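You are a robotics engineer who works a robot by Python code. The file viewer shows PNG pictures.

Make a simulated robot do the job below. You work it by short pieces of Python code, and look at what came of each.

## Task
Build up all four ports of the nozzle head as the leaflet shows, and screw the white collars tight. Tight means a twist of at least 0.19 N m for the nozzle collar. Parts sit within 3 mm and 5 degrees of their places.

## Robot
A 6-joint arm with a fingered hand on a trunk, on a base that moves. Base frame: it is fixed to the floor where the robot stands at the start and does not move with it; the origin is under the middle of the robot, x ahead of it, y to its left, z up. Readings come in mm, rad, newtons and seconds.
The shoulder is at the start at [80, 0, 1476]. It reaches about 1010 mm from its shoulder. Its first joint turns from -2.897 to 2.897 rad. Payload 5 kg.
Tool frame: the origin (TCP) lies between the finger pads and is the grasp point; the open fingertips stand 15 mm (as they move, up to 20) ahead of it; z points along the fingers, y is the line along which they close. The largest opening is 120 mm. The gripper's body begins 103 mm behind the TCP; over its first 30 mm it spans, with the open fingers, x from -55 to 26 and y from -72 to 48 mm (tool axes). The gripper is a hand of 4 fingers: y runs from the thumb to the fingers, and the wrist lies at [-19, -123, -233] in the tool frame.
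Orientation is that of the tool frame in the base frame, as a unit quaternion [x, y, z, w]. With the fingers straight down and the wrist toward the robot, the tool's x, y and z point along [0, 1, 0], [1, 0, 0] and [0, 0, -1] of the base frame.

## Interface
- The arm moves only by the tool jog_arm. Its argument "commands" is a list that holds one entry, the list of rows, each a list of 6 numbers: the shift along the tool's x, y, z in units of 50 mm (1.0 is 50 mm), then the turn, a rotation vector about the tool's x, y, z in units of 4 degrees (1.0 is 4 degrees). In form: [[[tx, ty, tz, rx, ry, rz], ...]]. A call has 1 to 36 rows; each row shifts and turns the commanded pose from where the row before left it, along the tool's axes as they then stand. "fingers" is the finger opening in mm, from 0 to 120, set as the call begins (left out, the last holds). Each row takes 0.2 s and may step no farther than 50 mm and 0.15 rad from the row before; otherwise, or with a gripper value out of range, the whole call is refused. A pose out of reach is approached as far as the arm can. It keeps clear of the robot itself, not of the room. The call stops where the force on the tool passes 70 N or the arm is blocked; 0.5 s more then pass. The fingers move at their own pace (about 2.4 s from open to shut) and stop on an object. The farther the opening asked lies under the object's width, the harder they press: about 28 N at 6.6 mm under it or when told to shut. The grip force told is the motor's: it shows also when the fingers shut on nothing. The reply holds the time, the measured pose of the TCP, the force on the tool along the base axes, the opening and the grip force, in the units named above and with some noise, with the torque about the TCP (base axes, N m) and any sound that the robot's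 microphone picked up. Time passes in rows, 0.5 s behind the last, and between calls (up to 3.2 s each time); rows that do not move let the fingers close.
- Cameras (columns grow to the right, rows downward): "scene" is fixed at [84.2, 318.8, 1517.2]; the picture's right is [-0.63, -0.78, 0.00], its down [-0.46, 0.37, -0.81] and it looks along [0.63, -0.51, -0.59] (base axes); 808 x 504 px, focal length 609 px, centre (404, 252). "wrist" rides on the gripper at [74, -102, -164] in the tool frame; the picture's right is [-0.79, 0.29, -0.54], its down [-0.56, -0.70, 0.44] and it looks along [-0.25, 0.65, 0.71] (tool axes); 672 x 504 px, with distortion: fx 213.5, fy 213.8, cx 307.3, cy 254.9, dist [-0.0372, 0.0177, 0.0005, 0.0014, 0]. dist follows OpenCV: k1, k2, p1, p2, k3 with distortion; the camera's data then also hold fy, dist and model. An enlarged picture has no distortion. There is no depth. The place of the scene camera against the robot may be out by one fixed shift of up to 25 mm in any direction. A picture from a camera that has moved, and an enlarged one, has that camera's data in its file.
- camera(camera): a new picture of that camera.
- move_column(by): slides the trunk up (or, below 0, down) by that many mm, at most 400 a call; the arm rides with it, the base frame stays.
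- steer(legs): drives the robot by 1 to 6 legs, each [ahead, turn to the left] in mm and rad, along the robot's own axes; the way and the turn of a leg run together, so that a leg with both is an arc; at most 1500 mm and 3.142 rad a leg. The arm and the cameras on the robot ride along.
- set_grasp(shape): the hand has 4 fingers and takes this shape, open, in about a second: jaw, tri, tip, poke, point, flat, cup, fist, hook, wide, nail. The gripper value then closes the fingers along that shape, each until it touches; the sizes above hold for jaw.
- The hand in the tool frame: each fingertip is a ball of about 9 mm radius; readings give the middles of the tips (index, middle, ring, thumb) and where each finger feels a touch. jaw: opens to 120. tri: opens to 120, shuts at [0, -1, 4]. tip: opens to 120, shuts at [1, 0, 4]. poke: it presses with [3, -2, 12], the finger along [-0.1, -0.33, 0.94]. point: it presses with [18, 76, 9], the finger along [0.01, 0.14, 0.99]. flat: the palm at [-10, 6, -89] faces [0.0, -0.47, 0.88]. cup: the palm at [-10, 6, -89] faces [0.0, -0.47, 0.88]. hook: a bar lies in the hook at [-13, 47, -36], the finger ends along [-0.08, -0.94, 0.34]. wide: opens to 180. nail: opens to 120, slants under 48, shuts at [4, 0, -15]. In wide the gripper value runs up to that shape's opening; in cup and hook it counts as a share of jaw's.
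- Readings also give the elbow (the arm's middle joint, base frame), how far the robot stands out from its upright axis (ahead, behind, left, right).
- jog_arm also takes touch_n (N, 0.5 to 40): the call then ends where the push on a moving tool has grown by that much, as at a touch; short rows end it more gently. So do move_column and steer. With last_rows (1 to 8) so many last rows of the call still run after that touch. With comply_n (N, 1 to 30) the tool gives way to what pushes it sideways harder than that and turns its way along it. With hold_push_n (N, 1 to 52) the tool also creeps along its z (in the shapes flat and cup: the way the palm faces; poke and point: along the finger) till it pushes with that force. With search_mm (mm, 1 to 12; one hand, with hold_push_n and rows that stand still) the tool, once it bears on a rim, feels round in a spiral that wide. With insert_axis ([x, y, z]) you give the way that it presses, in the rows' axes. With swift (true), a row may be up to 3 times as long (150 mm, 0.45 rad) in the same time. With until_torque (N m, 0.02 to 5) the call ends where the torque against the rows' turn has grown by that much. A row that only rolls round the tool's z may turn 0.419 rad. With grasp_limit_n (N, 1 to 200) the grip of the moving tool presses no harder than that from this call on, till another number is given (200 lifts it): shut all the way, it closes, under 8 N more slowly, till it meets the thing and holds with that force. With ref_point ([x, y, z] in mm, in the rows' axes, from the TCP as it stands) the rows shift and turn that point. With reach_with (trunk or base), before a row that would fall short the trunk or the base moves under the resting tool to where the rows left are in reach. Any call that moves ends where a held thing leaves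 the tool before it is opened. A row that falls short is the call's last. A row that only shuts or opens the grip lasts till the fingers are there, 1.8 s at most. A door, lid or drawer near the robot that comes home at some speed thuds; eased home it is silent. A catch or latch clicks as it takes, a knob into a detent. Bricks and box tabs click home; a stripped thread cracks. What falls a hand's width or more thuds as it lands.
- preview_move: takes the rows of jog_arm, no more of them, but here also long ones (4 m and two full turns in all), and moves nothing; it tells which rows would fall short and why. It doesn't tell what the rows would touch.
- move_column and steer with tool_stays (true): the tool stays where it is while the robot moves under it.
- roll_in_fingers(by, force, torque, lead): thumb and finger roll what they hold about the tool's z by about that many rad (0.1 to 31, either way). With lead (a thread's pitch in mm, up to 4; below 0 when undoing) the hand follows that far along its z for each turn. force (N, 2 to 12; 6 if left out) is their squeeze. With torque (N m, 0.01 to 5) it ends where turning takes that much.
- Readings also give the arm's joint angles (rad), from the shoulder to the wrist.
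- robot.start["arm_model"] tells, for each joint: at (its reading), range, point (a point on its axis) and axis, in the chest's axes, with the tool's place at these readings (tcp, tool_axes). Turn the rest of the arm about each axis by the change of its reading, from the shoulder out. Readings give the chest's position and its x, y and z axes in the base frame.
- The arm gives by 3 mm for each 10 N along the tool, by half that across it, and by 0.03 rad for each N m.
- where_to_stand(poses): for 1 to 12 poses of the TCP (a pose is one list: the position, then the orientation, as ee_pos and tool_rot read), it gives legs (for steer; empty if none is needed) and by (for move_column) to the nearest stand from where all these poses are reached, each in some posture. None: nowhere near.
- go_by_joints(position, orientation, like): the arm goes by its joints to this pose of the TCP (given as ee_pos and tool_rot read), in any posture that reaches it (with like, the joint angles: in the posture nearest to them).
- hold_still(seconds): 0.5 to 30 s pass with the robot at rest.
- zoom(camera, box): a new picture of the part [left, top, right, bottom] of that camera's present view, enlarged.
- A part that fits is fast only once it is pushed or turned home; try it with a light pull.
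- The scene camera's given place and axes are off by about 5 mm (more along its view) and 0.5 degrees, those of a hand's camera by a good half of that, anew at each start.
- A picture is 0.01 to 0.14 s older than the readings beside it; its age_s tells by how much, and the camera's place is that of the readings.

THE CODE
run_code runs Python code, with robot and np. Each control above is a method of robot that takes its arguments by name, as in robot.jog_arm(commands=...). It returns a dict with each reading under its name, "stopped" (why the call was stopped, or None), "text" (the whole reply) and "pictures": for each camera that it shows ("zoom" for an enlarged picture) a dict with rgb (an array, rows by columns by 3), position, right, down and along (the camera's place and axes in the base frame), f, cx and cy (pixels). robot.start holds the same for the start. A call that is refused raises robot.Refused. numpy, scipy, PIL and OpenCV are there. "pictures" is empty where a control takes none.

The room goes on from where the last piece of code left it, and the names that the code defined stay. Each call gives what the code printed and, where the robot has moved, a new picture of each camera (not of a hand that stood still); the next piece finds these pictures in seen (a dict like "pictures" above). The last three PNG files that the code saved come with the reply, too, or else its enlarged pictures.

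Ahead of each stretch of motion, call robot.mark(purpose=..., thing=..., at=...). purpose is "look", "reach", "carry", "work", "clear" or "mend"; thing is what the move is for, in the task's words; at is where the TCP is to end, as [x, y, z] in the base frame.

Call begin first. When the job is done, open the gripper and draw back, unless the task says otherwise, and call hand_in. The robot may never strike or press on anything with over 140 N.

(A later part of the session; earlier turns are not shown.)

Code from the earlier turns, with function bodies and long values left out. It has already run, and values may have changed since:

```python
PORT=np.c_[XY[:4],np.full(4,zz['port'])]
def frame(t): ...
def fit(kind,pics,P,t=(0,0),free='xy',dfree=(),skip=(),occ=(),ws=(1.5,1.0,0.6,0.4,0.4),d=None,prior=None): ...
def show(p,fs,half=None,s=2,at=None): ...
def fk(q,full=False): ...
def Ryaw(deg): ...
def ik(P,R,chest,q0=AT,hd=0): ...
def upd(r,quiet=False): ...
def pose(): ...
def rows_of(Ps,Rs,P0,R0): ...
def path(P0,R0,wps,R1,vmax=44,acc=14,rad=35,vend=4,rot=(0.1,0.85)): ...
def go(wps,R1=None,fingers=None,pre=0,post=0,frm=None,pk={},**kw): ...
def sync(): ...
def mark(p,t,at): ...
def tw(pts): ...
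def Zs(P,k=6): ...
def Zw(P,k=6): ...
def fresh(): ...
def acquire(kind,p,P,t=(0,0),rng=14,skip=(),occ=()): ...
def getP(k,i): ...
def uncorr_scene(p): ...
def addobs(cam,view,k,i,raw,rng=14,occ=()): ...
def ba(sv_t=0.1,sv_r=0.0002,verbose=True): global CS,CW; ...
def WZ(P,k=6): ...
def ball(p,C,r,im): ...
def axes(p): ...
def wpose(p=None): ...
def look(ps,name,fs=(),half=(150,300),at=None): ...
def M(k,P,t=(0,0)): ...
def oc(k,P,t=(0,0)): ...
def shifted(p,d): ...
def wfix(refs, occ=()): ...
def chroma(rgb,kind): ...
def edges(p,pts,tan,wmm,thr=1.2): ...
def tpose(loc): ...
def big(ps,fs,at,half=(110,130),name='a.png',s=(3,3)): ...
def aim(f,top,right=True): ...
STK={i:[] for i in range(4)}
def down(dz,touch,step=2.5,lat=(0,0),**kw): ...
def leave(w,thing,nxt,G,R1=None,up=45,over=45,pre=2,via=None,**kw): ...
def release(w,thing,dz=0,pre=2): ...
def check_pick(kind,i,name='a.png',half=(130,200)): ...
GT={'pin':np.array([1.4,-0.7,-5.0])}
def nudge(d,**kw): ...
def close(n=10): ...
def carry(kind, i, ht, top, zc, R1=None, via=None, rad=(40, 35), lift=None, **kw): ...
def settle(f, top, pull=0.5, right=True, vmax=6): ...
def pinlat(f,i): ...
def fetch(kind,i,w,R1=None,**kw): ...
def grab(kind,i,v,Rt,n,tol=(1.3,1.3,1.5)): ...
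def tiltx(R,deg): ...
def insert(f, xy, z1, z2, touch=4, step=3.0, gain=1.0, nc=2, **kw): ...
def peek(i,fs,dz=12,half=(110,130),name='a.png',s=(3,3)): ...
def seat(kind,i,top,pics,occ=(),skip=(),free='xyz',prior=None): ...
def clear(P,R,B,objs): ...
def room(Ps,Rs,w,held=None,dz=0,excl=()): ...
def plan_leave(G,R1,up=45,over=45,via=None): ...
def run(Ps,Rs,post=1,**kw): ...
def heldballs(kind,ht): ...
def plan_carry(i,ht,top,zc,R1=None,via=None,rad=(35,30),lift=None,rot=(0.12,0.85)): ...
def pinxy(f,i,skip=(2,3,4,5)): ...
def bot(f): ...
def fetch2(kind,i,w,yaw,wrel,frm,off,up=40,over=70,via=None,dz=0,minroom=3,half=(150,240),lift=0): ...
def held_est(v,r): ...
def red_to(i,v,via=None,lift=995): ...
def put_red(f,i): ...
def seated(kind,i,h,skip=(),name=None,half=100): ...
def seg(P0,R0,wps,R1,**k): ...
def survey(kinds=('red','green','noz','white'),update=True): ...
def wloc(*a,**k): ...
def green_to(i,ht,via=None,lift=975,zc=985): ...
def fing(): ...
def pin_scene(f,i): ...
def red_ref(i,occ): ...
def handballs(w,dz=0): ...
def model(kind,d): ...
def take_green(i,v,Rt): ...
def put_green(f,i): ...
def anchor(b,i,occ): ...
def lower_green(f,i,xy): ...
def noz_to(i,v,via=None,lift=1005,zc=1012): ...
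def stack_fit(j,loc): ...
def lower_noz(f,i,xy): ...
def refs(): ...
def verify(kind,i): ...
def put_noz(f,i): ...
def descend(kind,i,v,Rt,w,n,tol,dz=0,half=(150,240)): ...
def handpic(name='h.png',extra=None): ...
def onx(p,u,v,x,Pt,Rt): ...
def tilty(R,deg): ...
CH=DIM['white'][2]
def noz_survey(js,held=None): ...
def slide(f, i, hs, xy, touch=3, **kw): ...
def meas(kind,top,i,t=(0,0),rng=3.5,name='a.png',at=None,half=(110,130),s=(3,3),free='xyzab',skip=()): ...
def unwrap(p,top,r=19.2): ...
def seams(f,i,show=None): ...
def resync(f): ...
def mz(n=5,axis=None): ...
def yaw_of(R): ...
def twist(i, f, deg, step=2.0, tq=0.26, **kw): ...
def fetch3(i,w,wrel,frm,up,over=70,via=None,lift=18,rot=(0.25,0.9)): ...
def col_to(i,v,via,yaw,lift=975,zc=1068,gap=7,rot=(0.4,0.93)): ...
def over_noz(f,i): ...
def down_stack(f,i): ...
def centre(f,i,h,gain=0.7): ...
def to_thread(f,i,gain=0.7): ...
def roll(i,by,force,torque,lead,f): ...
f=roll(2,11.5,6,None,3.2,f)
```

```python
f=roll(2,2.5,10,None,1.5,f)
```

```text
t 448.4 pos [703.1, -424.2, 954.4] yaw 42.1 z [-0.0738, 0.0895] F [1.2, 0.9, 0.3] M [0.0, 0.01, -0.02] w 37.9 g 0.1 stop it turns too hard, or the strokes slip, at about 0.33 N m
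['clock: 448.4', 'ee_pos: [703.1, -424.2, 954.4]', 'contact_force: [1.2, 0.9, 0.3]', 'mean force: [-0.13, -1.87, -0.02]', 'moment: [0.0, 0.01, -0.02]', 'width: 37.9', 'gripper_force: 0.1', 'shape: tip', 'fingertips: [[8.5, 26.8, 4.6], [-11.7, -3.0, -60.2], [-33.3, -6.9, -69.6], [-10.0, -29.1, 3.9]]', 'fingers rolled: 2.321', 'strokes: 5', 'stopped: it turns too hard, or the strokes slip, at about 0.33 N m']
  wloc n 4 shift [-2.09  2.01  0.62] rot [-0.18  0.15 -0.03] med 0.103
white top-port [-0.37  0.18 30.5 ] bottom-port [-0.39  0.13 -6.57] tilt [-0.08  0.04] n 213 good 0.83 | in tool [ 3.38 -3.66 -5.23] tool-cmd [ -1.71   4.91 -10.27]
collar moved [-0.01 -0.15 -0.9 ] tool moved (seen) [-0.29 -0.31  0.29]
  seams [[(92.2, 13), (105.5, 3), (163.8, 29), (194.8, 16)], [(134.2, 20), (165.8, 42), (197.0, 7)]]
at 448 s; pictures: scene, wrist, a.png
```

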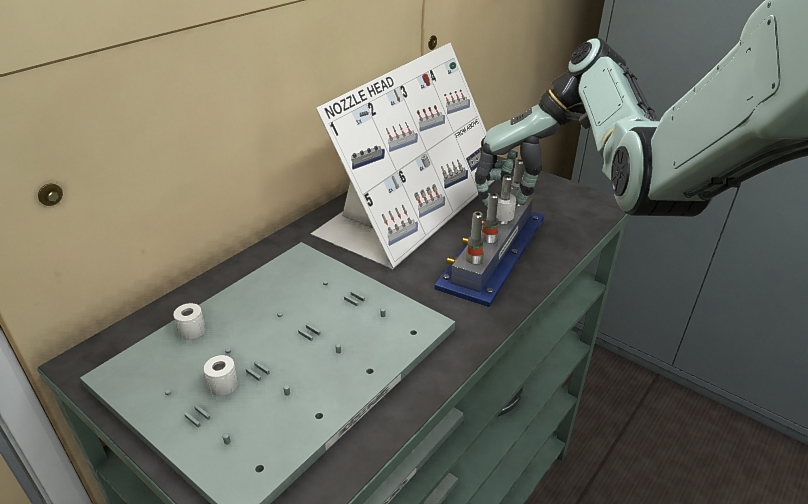

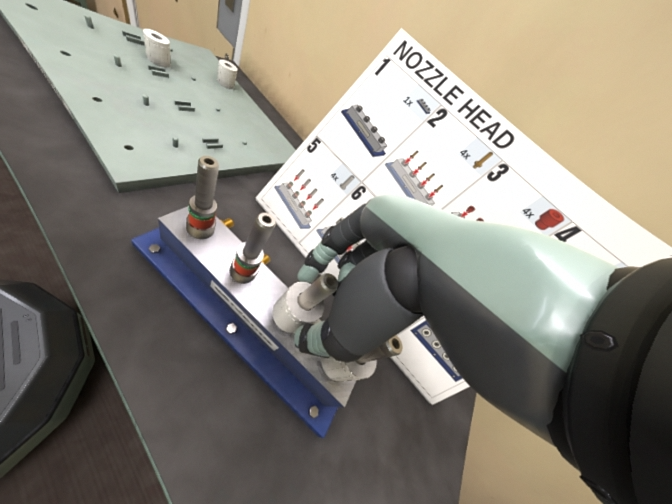

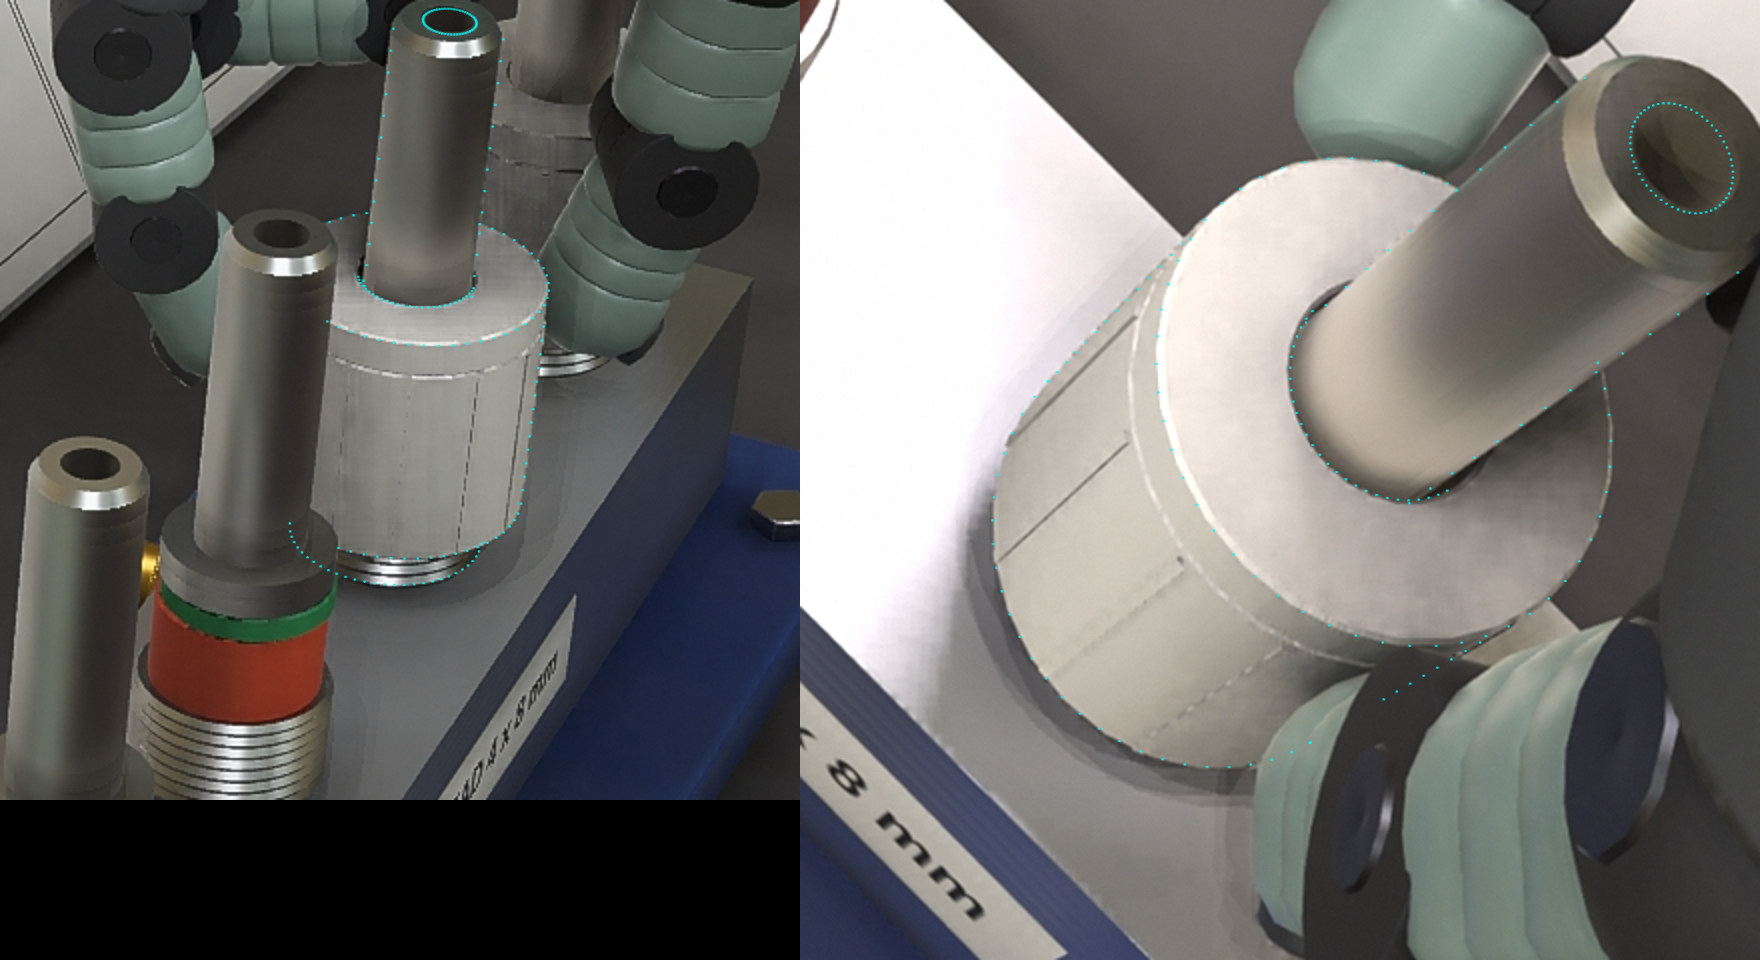

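```python
def finish(i,f,maxdeg=28):
    resync(f);r=close(22);m0=r['moment'][2]
    r1=robot.hold_still(seconds=0.5);m0=(m0+r1['moment'][2])/2;print('   before',m0,r1.get('mean force'))
    if m0<0.2:
        r=twist(i,f,maxdeg,step=1.0,tq=float(np.clip(0.22-m0,0.08,0.28)))
    m,F=mz(3)
    g=meas('white',f['P'],i,rng=1.5,half=(200,240),s=(2,2));seams(g,i);return g,m
g,m=finish(2,f)
```

```text
t 449.4 pos [703.2, -424.3, 953.9] yaw 42.1 z [-0.0738, 0.0895] F [0.2, -0.8, 0.8] M [0.04, -0.05, -0.03] w 32.2 g 22.1 stop None
    [1.0, 22.5, 5.2] [-1.1, -27.7, 2.8] [[2.3, 17.3, 4.9], None, None, [0.8, -21.5, 4.1]] [-0.03, -1.07, 0.42]
   before -0.009999999999999998 [0.92, -2.55, -0.47]
t 452.5 pos [701.8, -424.2, 953.9] yaw 35.9 z [-0.0706, 0.0988] F [-1.1, 1.1, 0.4] M [0.04, 0.0, 0.28] w 30.2 g 21.8 stop stopped in row 8: the torque grew by the amount asked; the commanded pose is now the measured one
clock: 452.5
ee_pos: [701.8, -424.2, 953.9]
tool_rot: [0.454, 0.889, 0.028, -0.054]
contact_force: [-1.1, 1.1, 0.4]
moment: [0.04, 0.0, 0.28]
width: 30.2
gripper_force: 21.8
shape: tip
fingertips: [[2.7, 23.9, 4.7], [-10.9, -3.0, -68.6], [-32.9, -4.5, -76.9], [-3.3, -27.8, 2.7]]
touch: [[1.9, 17.3, 5.0], -, -, [-0.7, -21.2, 3.2]]
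joint angles: [0.766, 0.623, 0.0, 1.105, 0.656, -1.649, -1.216]
elbow: [372.1, -314.7, 1167.6]
joints allow a turn about the tool's z of: [3.142, -0.524]
trunk travel left (down, up): [-755.0, 85.0]
robot x, y, heading: [88.1, -140.0, 0.061]
stands out: [670.0, 296.0, 338.0, 490.0]
chest position: [86.8, -142.1, 1475.0]
chest axes: [[0.9983, 0.0578, 0.0], [-0.0578, 0.9983, 0.0001], [0.0, -0.0001, 1.0]]
stopped in row 8: the torque grew by the amount asked; the commanded pose is now the measured one
   hand turned 6.246908489179546
   moment [ 0.03 -0.03  0.32] +- [0.03 0.02 0.01] force [-0.45  0.35 -0.04] z list [0.31 0.33 0.32]
  wloc n 6 shift [-0.86  2.06  0.96] rot [ 0.02 -0.02 -0.2 ] med 0.127
white top-port [-0.24  0.13 30.44] bottom-port [-0.25  0.12 -6.63] tilt [-0.01  0.02] n 201 good 0.84 | in tool [ 4.38 -3.42 -5.92] tool-cmd [-1.64  0.63 -4.48]
  seams [[(92.5, 14), (105.8, 3), (164.0, 30), (195.8, 16)], [(134.5, 23), (165.8, 37), (193.5, 4)]]
at 454 s; pictures: scene, wrist, a.png
```

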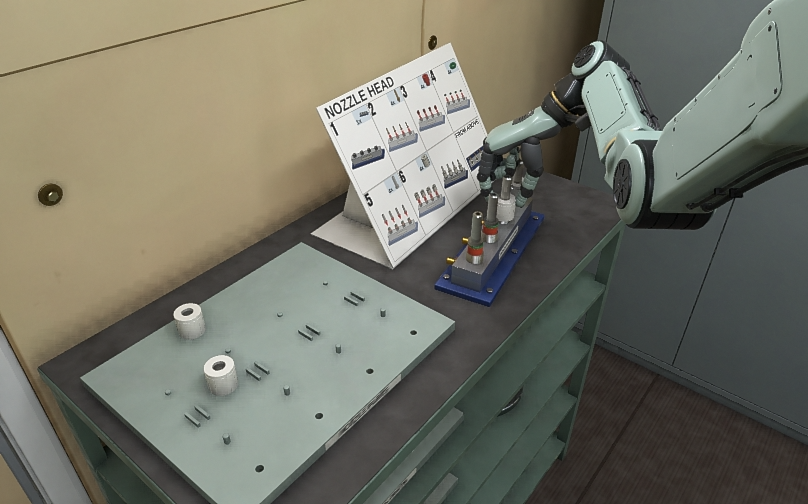

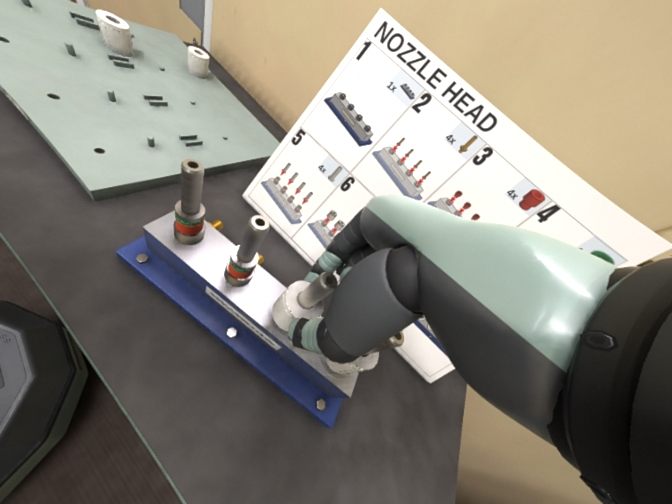

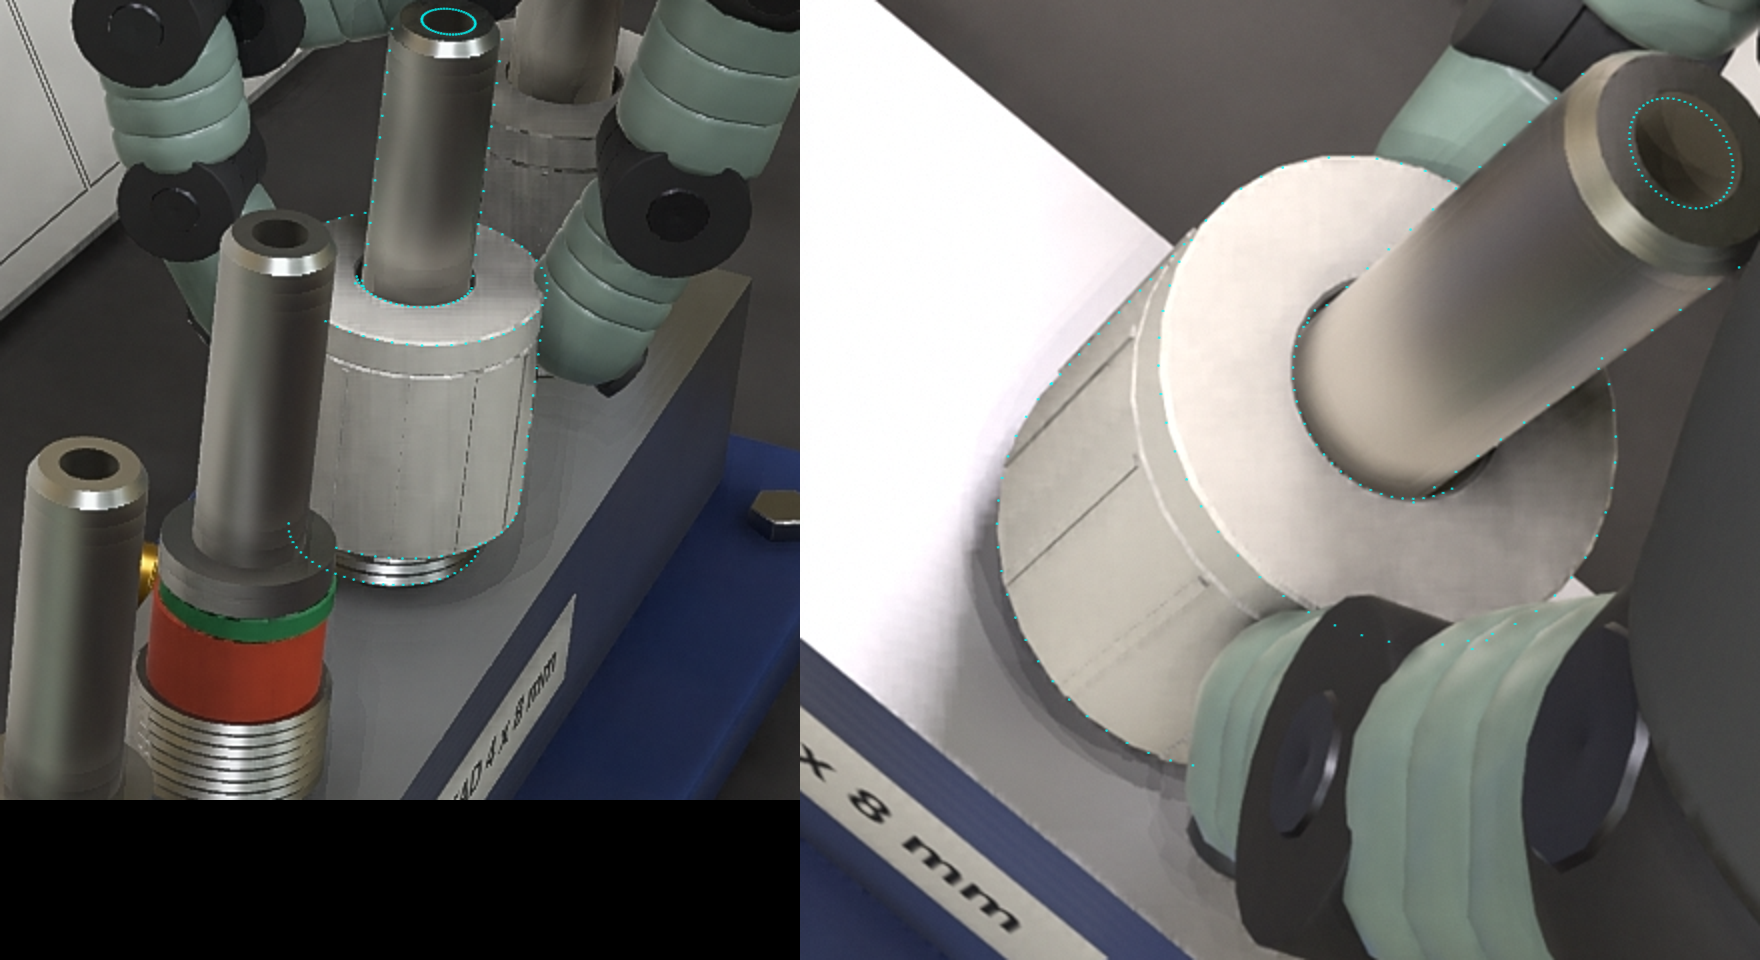

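```python
STK[2].append(('white',np.r_[PORT[2][:2],g['P'][2]]))
def leave(i,g,j,via,w=46):
    resync(g);survey(['white'])
    release(w,'white collar')
    h=meas('white',g['P'],i,rng=1.5,half=(200,240),s=(2,2),name=None);seams(h,i);resync(h);noz_survey([k for k in range(4) if len(STK[k])==4])
    return fetch3(j,54,0,i,up=98,over=55,via=via,rot=(0.15,0.6))
v,Pt,Rt=leave(2,g,3,[np.array([665,-235,1052.])])
```

```text
t 455.7 pos [702.5, -424.8, 953.0] yaw 35.5 z [-0.0685, 0.0981] F [0.5, 0.1, -0.2] M [-0.01, -0.01, -0.02] w 46.0 g 0.1 stop None
  wloc n 6 shift [-1.48  1.82  0.78] rot [ 0.   -0.   -0.12] med 0.145
white top-port [-0.35  0.37 30.61] bottom-port [-0.35  0.29 -6.46] tilt [-0.11 -0.  ] n 211 good 0.82 | in tool [ 4.46 -3.76 -6.48] tool-cmd [-1.94  2.37 -4.  ]
  seams [[(92.8, 14), (105.8, 3), (164.2, 29), (195.5, 14)], [(134.8, 34), (166.0, 41), (193.5, 6), (213.2, 3)]]
noz 0 [ 0.    1.15 74.  ] 311 0.83 was [ 0.1  1.4 73.8]
noz 1 [-1.26  0.93 74.08] 303 0.89 was [-1.22  1.11 73.8 ]
[(705, -424, 957, 36), (705, -424, 965, 36), (705, -424, 983, 36), (705, -424, 1012, 36), (703, -417, 1050, 36), (694, -375, 1054, 35), (686, -333, 1054, 34), (677, -290, 1053, 32), (671, -247, 1050, 30), (668, -204, 1046, 27), (669, -161, 1040, 25), (670, -119, 1033, 24), (672, -76, 1026, 24), (675, -33, 1019, 24), (677, 10, 1012, 24), (679, 52, 1005, 24), (680, 93, 998, 24), (682, 124, 990, 24), (682, 137, 968, 24), (683, 137, 950, 24), (683, 137, 939, 24), (683, 137, 936, 24)]
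  room: leaflet (94, array([ 705., -424.,  957.])) parts (9, 'noz', array([ 705., -424.,  957.])) held (999,)
t 460.3 pos [680.5, 136.3, 932.7] yaw 24.0 z [-0.0478, 0.1096] F [-0.9, 1.3, -0.8] M [-0.03, -0.01, 0.06] w 52.6 g 0.0 stop None
   rows 22 meas-cmd [-2.02 -0.79 -3.51]
  wloc n 1 shift [-0.96 -0.09  2.09] rot [ 0.01  0.06 -0.03] med 0.062
white 3 top in tool [ 2.34 -2.25 14.97] tool-cmd [-1.9  -0.4  -1.92] tips [0.1, 36.0, 4.4] [0.2, -37.5, 3.8]
at 460 s; pictures: scene, wrist, a.png
```

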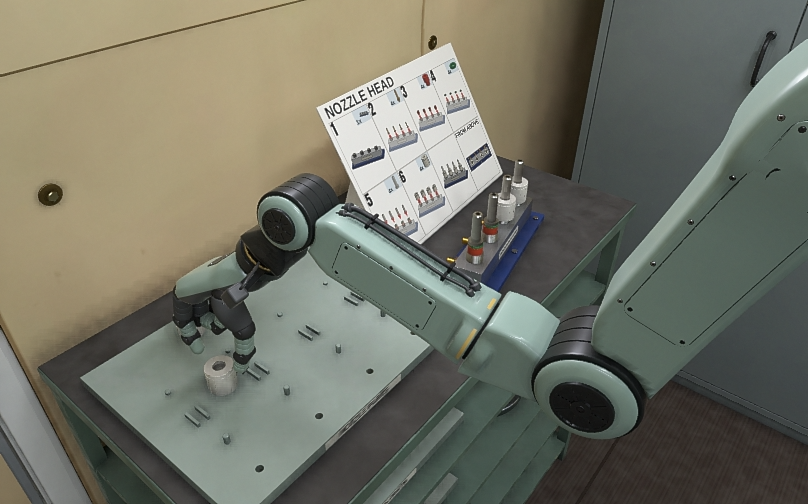

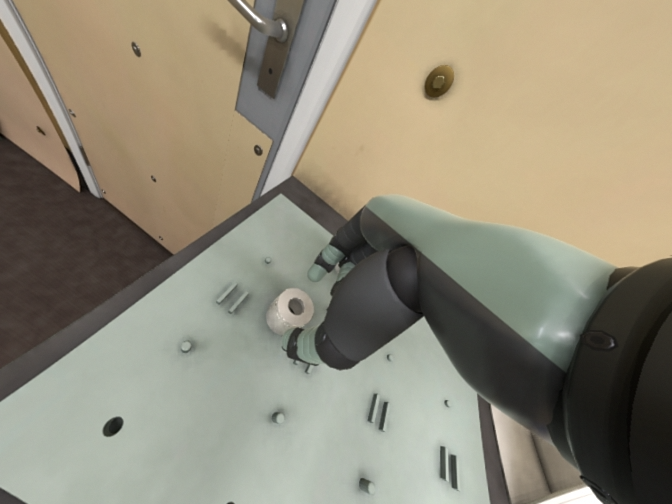

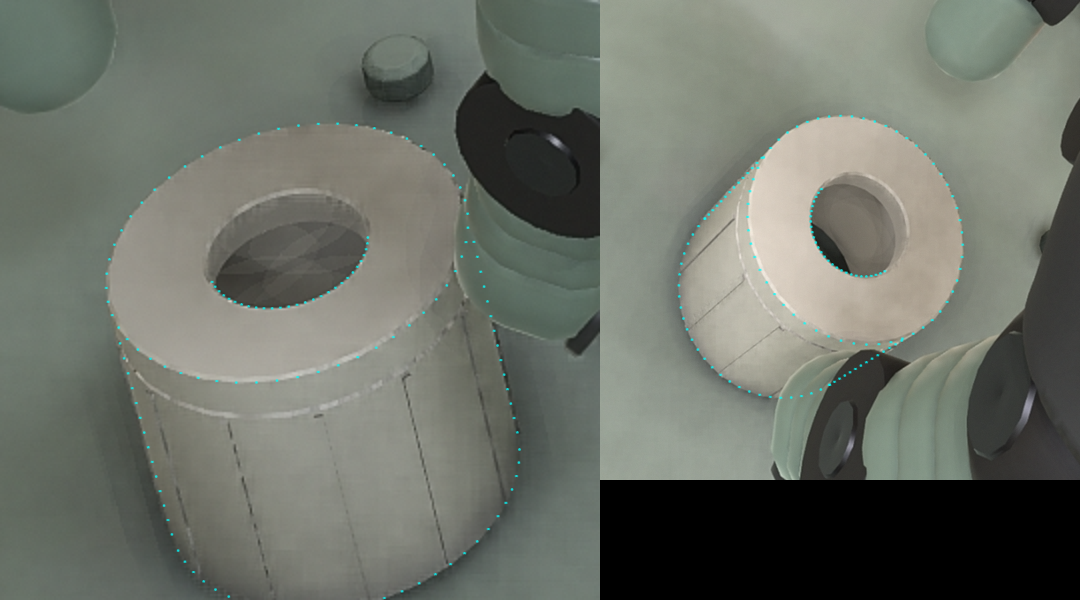

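```python
GT['white']=np.array([2.6,-1.5,-5.2]);MEAN=np.array([-3.0,1.0,-4.6])
v=descend('white',3,v,Rt,54,10,(1.2,1.8,1.9));print(v)
```

```text
verify [-0. -0.  0.] 124 0.87
  room: leaflet (287, array([683., 137., 936.])) parts (56, 'white', array([682., 138., 919.])) held (999,)
t 461.5 pos [680.2, 138.2, 914.7] yaw 24.0 z [-0.0478, 0.1096] F [0.6, -0.2, 0.2] M [-0.01, 0.01, 0.02] w 52.6 g 0.0 stop None
   rows 4 meas-cmd [-1.33  0.12 -2.79]
  wloc n 1 shift [-0.09  0.88  1.26] rot [0.09 0.02 0.  ] med 0.057
white 3 top in tool [ 2.41 -2.48 -4.35] tool-cmd [-1.57  0.78 -2.38] tips [0.1, 36.0, 4.4] [0.2, -37.5, 3.8]
t 462.8 pos [680.0, 137.9, 914.8] yaw 24.0 z [-0.0478, 0.1096] F [-0.1, 0.3, 0.3] M [0.03, -0.01, 0.01] w 32.5 g 10.3 stop None
    [1.3, 23.4, 4.4] [0.1, -27.9, 4.3] [[1.0, 16.9, 5.4], None, None, [-0.9, -20.8, 3.7]] [-0.08, 0.1, 0.14]
[ 2.41 -2.48 -4.35]
at 463 s; pictures: scene, wrist, a.png
```

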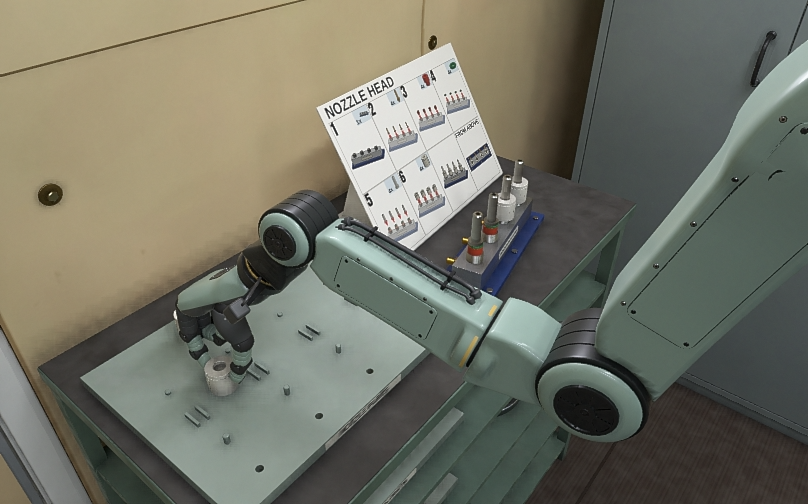

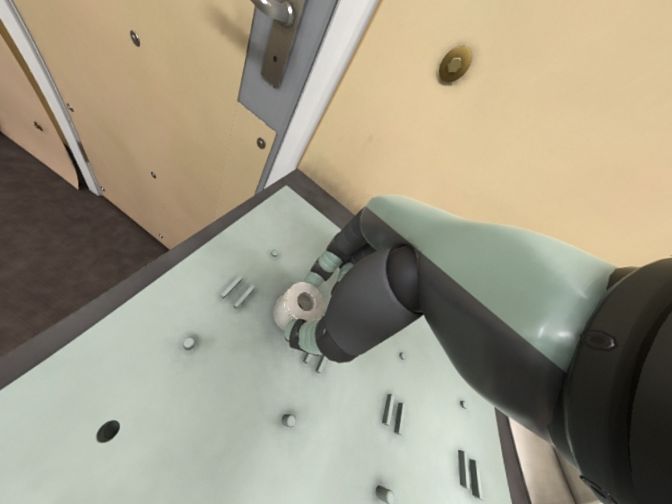

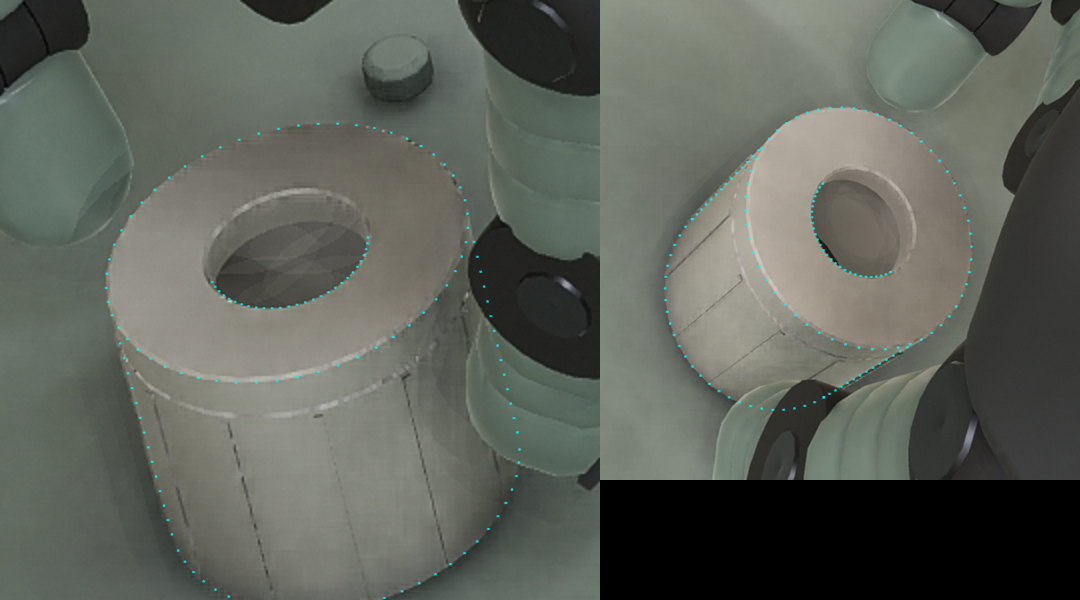

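```python
f=col_to(1,v,[np.array([668,-225,1066.])],32,rot=(0.4,0.9))
if f is not None and f['good']>0.7 and np.linalg.norm((bot(f)-STK[1][3][1])[:2])<5 and abs(np.degrees(f['t'])).max()<3:
    f=over_noz(f,1)
```

```text
[(682, 138, 917, 24), (682, 138, 923, 24), (682, 138, 938, 24), (681, 136, 961, 24), (681, 113, 981, 24), (679, 75, 991, 24), (678, 37, 1000, 24), (676, -2, 1010, 24), (675, -40, 1020, 24), (673, -79, 1029, 24), (672, -117, 1039, 26), (671, -155, 1049, 27), (670, -194, 1057, 29), (670, -233, 1063, 30), (671, -271, 1066, 31), (672, -304, 1067, 32), (674, -331, 1068, 32), (675, -351, 1068, 32), (675, -361, 1058, 32), (675, -361, 1049, 32), (675, -361, 1047, 32)]
every row is in reach
fingertips at the last pose, as now bent (base frame): [[692.0, -348.0, 1038.0
  room: leaflet (126, array([ 671., -155., 1049.])) parts (48, 'noz', array([ 671., -271., 1066.])) held (31, 'noz', array([ 671., -282., 1067.]))
t 467.2 pos [674.2, -361.9, 1042.7] yaw 31.8 z [-0.0641, 0.1065] F [0.6, -0.1, 0.4] M [-0.06, 0.0, 0.01] w 31.8 g 9.5 stop None
   rows 21 meas-cmd [-0.94 -0.42 -3.97]
[[1.3, 23.4, 4.4], [-11.8, -3.2, -69.1], [-33.7, -5.6, -78.3], [1.1, -28.5, 3.2]] [[1.0, 17.6, 5.0], None, None, [1.4, -19.9, 3.4]]
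  wloc n 7 shift [-0.7   1.25  0.19] rot [-0.1   0.24 -0.1 ] med 0.079
white top-port [ -0.48   0.37 117.81] bottom-port [-0.66  0.45 80.74] tilt [0.11 0.27] n 234 good 0.82 | in tool [ 3.5  -3.19 -5.41] tool-cmd [-1.01  1.24 -4.9 ]
t 468.5 pos [675.0, -361.5, 1008.5] yaw 32.2 z [-0.0585, 0.1007] F [-0.1, -0.1, 0.7] M [0.01, 0.02, 0.03] w 31.8 g 9.8 stop None
   rows 5 meas-cmd [-0.1   0.01 -3.39] [-0.03 -0.1   0.23]
  wloc n 6 shift [-1.96  1.4   0.16] rot [ 0.02  0.18 -0.01] med 0.079
white top-port [-0.13  0.59 84.67] bottom-port [-0.1   0.58 47.6 ] tilt [-0.02 -0.04] n 236 good 0.83 | in tool [ 3.48 -3.18 -5.33] tool-cmd [-0.6   1.5  -3.15]
   off nozzle [ 1.13 -0.34] 9.8
at 469 s; pictures: scene, wrist, a.png
```

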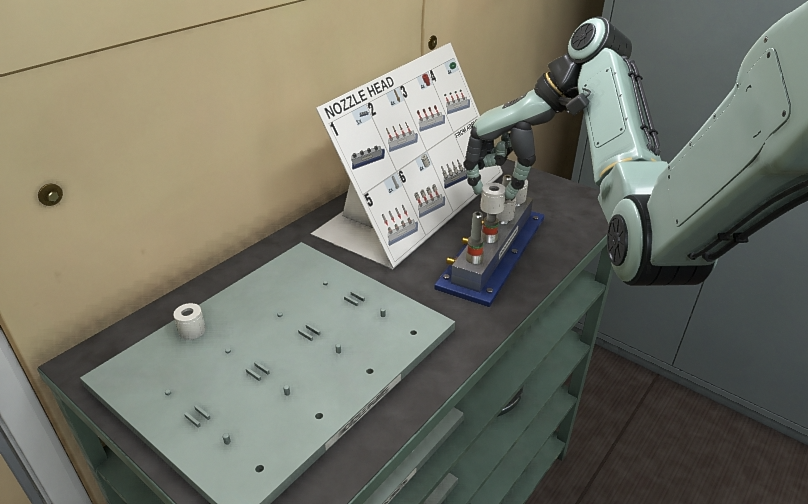

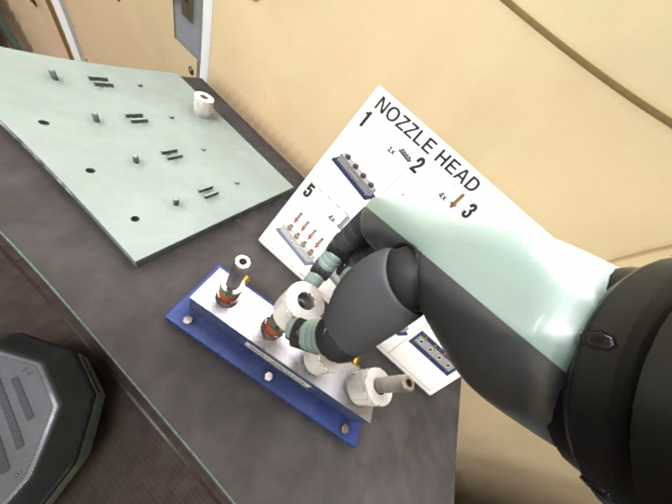

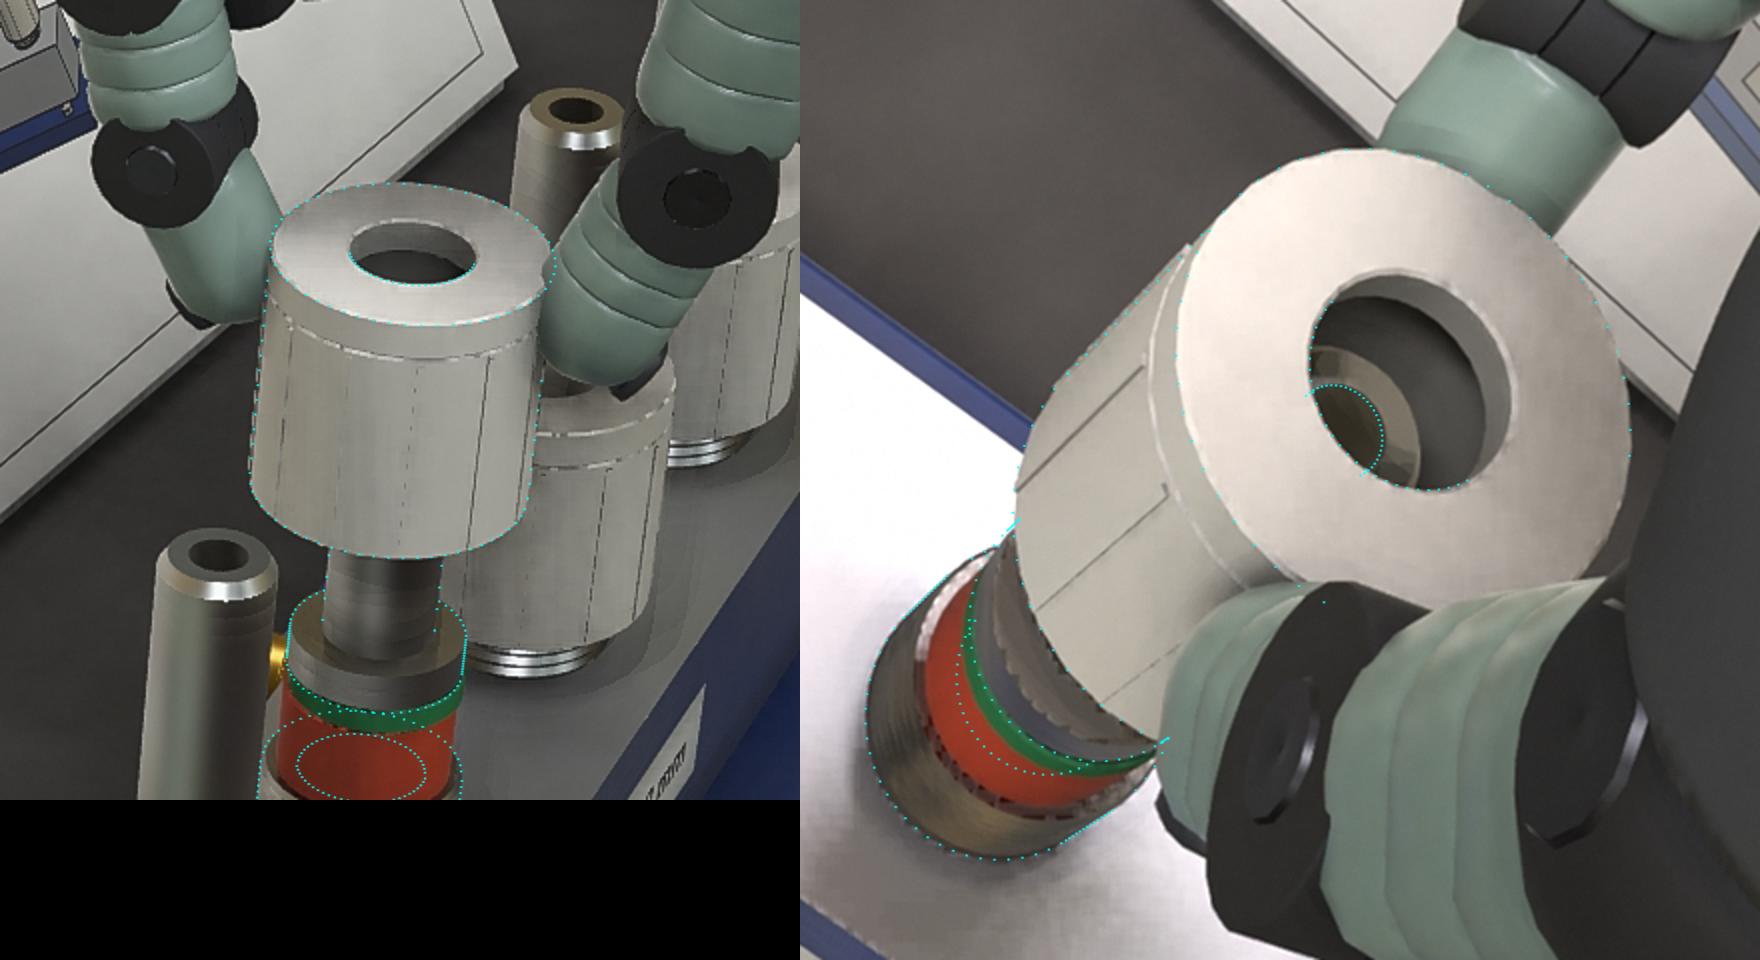

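```python
def down_stack(f,i,bias=(-0.2,0.4)):
    hs=[82,80,77.5,74,70,65,60,55,50,45,42,39.5];n0=(STK[i][3][1]*0.7+PORT[i]*0.3)[:2];n1=PORT[i][:2]+bias
    xy=[n0+(n1-n0)*np.clip((70-h_)/25,0,1) for h_ in hs]
    return slide(f,i,hs,np.array(xy),touch=2.5)
f=down_stack(f,1)
```

```text
t 471.4 pos [671.9, -360.8, 962.8] yaw 32.2 z [-0.0585, 0.1007] F [-0.6, 0.2, -0.8] M [0.02, 0.02, 0.03] w 31.8 g 10.5 stop None
  wloc n 5 shift [-0.7   1.81  0.66] rot [ 0.01  0.07 -0.08] med 0.085
white top-port [-2.21  0.96 38.7 ] bottom-port [-2.13  0.98  1.63] tilt [ 0.03 -0.12] n 198 good 0.86 | in tool [ 3.56 -3.25 -5.47] tool-cmd [-2.51  2.04 -4.1 ]
[[1.3, 23.4, 4.4], [-11.8, -3.2, -69.1], [-33.7, -5.6, -78.3], [1.1, -28.5, 3.2]] [[0.6, 16.9, 4.8], None, None, [1.6, -20.6, 3.6]] [-0.6, 0.2, -0.8]
at 471 s; pictures: scene, wrist, a.png
```

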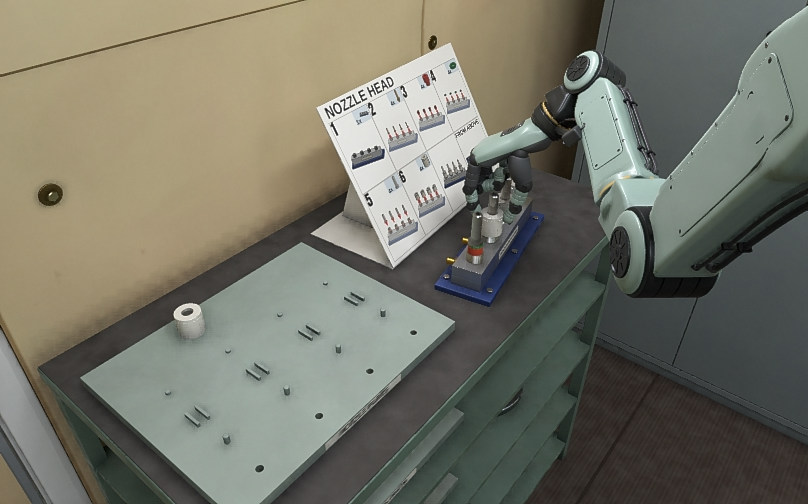

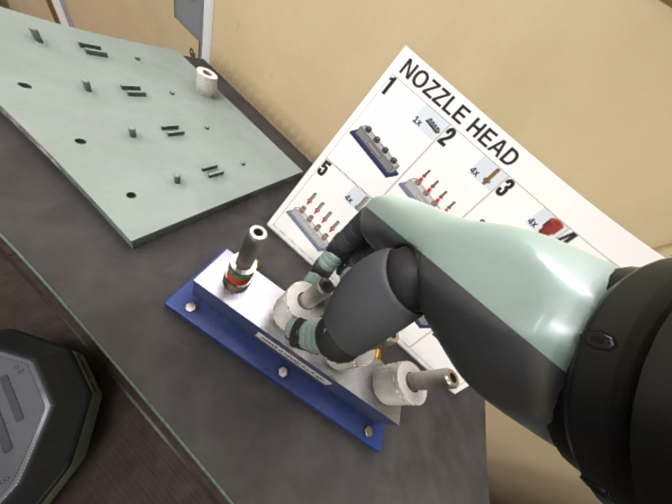

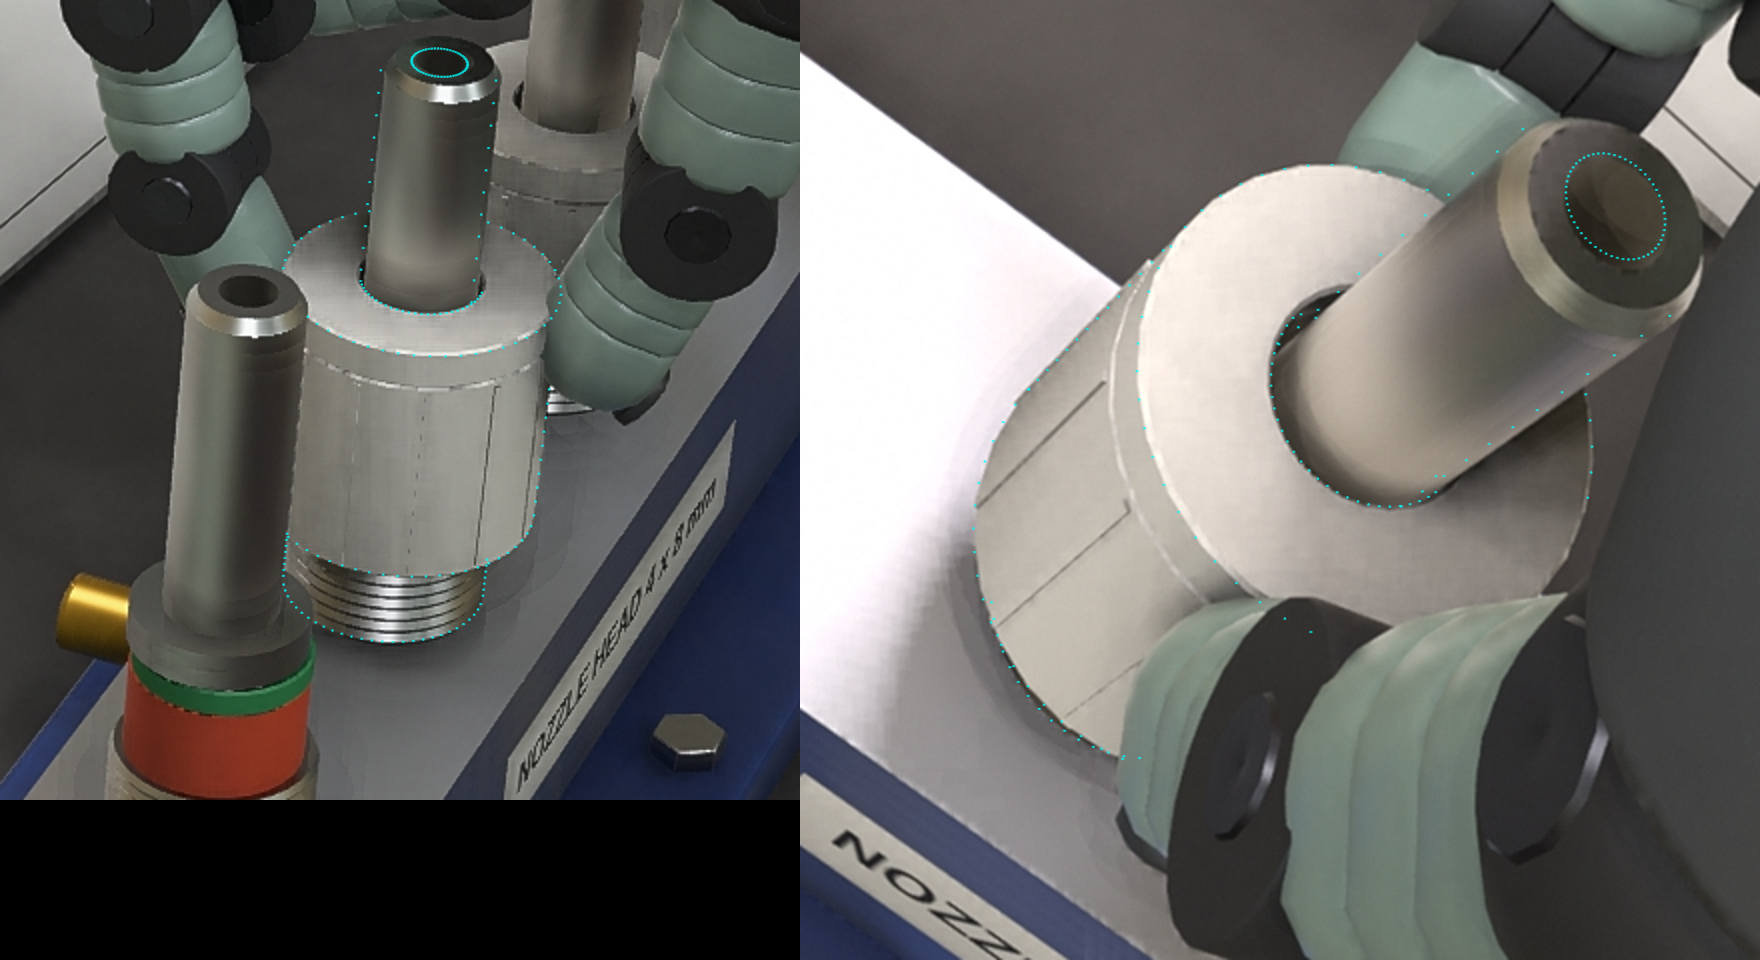

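```python
def recentre(f,i,gain=0.78):
    e=(0.7*bot(f)+0.3*f['P']-PORT[i])[:2]
    if np.linalg.norm(e)<1.25:return f
    d=np.r_[-gain*e,min(0,38.5-(f['P']-PORT[i])[2])];nudge(d)
    return meas('white',f['P']+d,i,rng=2.5,half=(200,240),s=(2,2))
f=recentre(f,1)
if np.linalg.norm((bot(f)-PORT[1])[:2])<1.3:f=to_thread(f,1)
```

```text
t 471.9 pos [673.6, -362.1, 963.0] yaw 32.2 z [-0.0585, 0.1007] F [0.2, -0.3, 0.1] M [0.0, -0.03, 0.01] w 31.9 g 9.9 stop None
  wloc n 5 shift [-0.64  0.82 -0.73] rot [ 0.03  0.09 -0.02] med 0.080
white top-port [-0.44 -0.47 38.12] bottom-port [-0.47 -0.04  1.05] tilt [0.66 0.04] n 187 good 0.83 | in tool [ 3.56 -3.13 -5.34] tool-cmd [-2.51  1.3  -4.35]
t 473.2 pos [673.6, -363.1, 960.4] yaw 32.2 z [-0.0585, 0.1007] F [0.1, 0.6, 0.1] M [0.02, -0.01, -0.04] w 31.6 g 9.9 stop stopped in row 4: the force on the tool changed by as much as was asked; the commanded pose now lies on the row's line, as far along as the tool got
clock: 473.2
ee_pos: [673.6, -363.1, 960.4]
tool_rot: [0.482, 0.874, 0.03, -0.05]
contact_force: [0.1, 0.6, 0.1]
moment: [0.02, -0.01, -0.04]
width: 31.6
gripper_force: 9.9
shape: tip
fingertips: [[0.4, 23.8, 4.9], [-11.8, -3.2, -69.1], [-33.7, -5.6, -78.3], [1.1, -28.5, 3.2]]
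touch: [[1.2, 18.0, 5.2], -, -, [1.0, -19.9, 2.1]]
joint angles: [0.717, 0.429, 0.0, 1.454, 0.651, -1.7, -1.035]
elbow: [329.4, -264.3, 1121.2]
joints allow a turn about the tool's z of: [2.443, -0.873]
trunk travel left (down, up): [-755.0, 85.0]
robot x, y, heading: [88.1, -140.0, 0.061]
stands out: [643.0, 296.0, 338.0, 420.0]
chest position: [87.6, -141.5, 1474.7]
chest axes: [[0.9983, 0.0578, -0.0001], [-0.0578, 0.9983, 0.0], [0.0001, 0.0, 1.0]]
stopped in row 4: the force on the tool changed by as much as was asked; the commanded pose now lies on the row's line, as far along as the tool got
  wloc n 5 shift [-1.27  2.52  1.21] rot [ 0.01  0.07 -0.13] med 0.087
white top-port [-0.24  0.1  36.39] bottom-port [-0.24  0.13 -0.67] tilt [ 0.05 -0.  ] n 197 good 0.81 | in tool [ 3.66 -2.9  -5.3 ] tool-cmd [-2.77  1.53 -1.65]
[[0.4, 23.8, 4.9], [-11.8, -3.2, -69.1], [-33.7, -5.6, -78.3], [1.1, -28.5, 3.2]] [[1.2, 18.0, 5.2], None, None, [1.0, -19.9, 2.1]] [0.1, 0.6, 0.1]
at 473 s; pictures: scene, wrist, a.png
```

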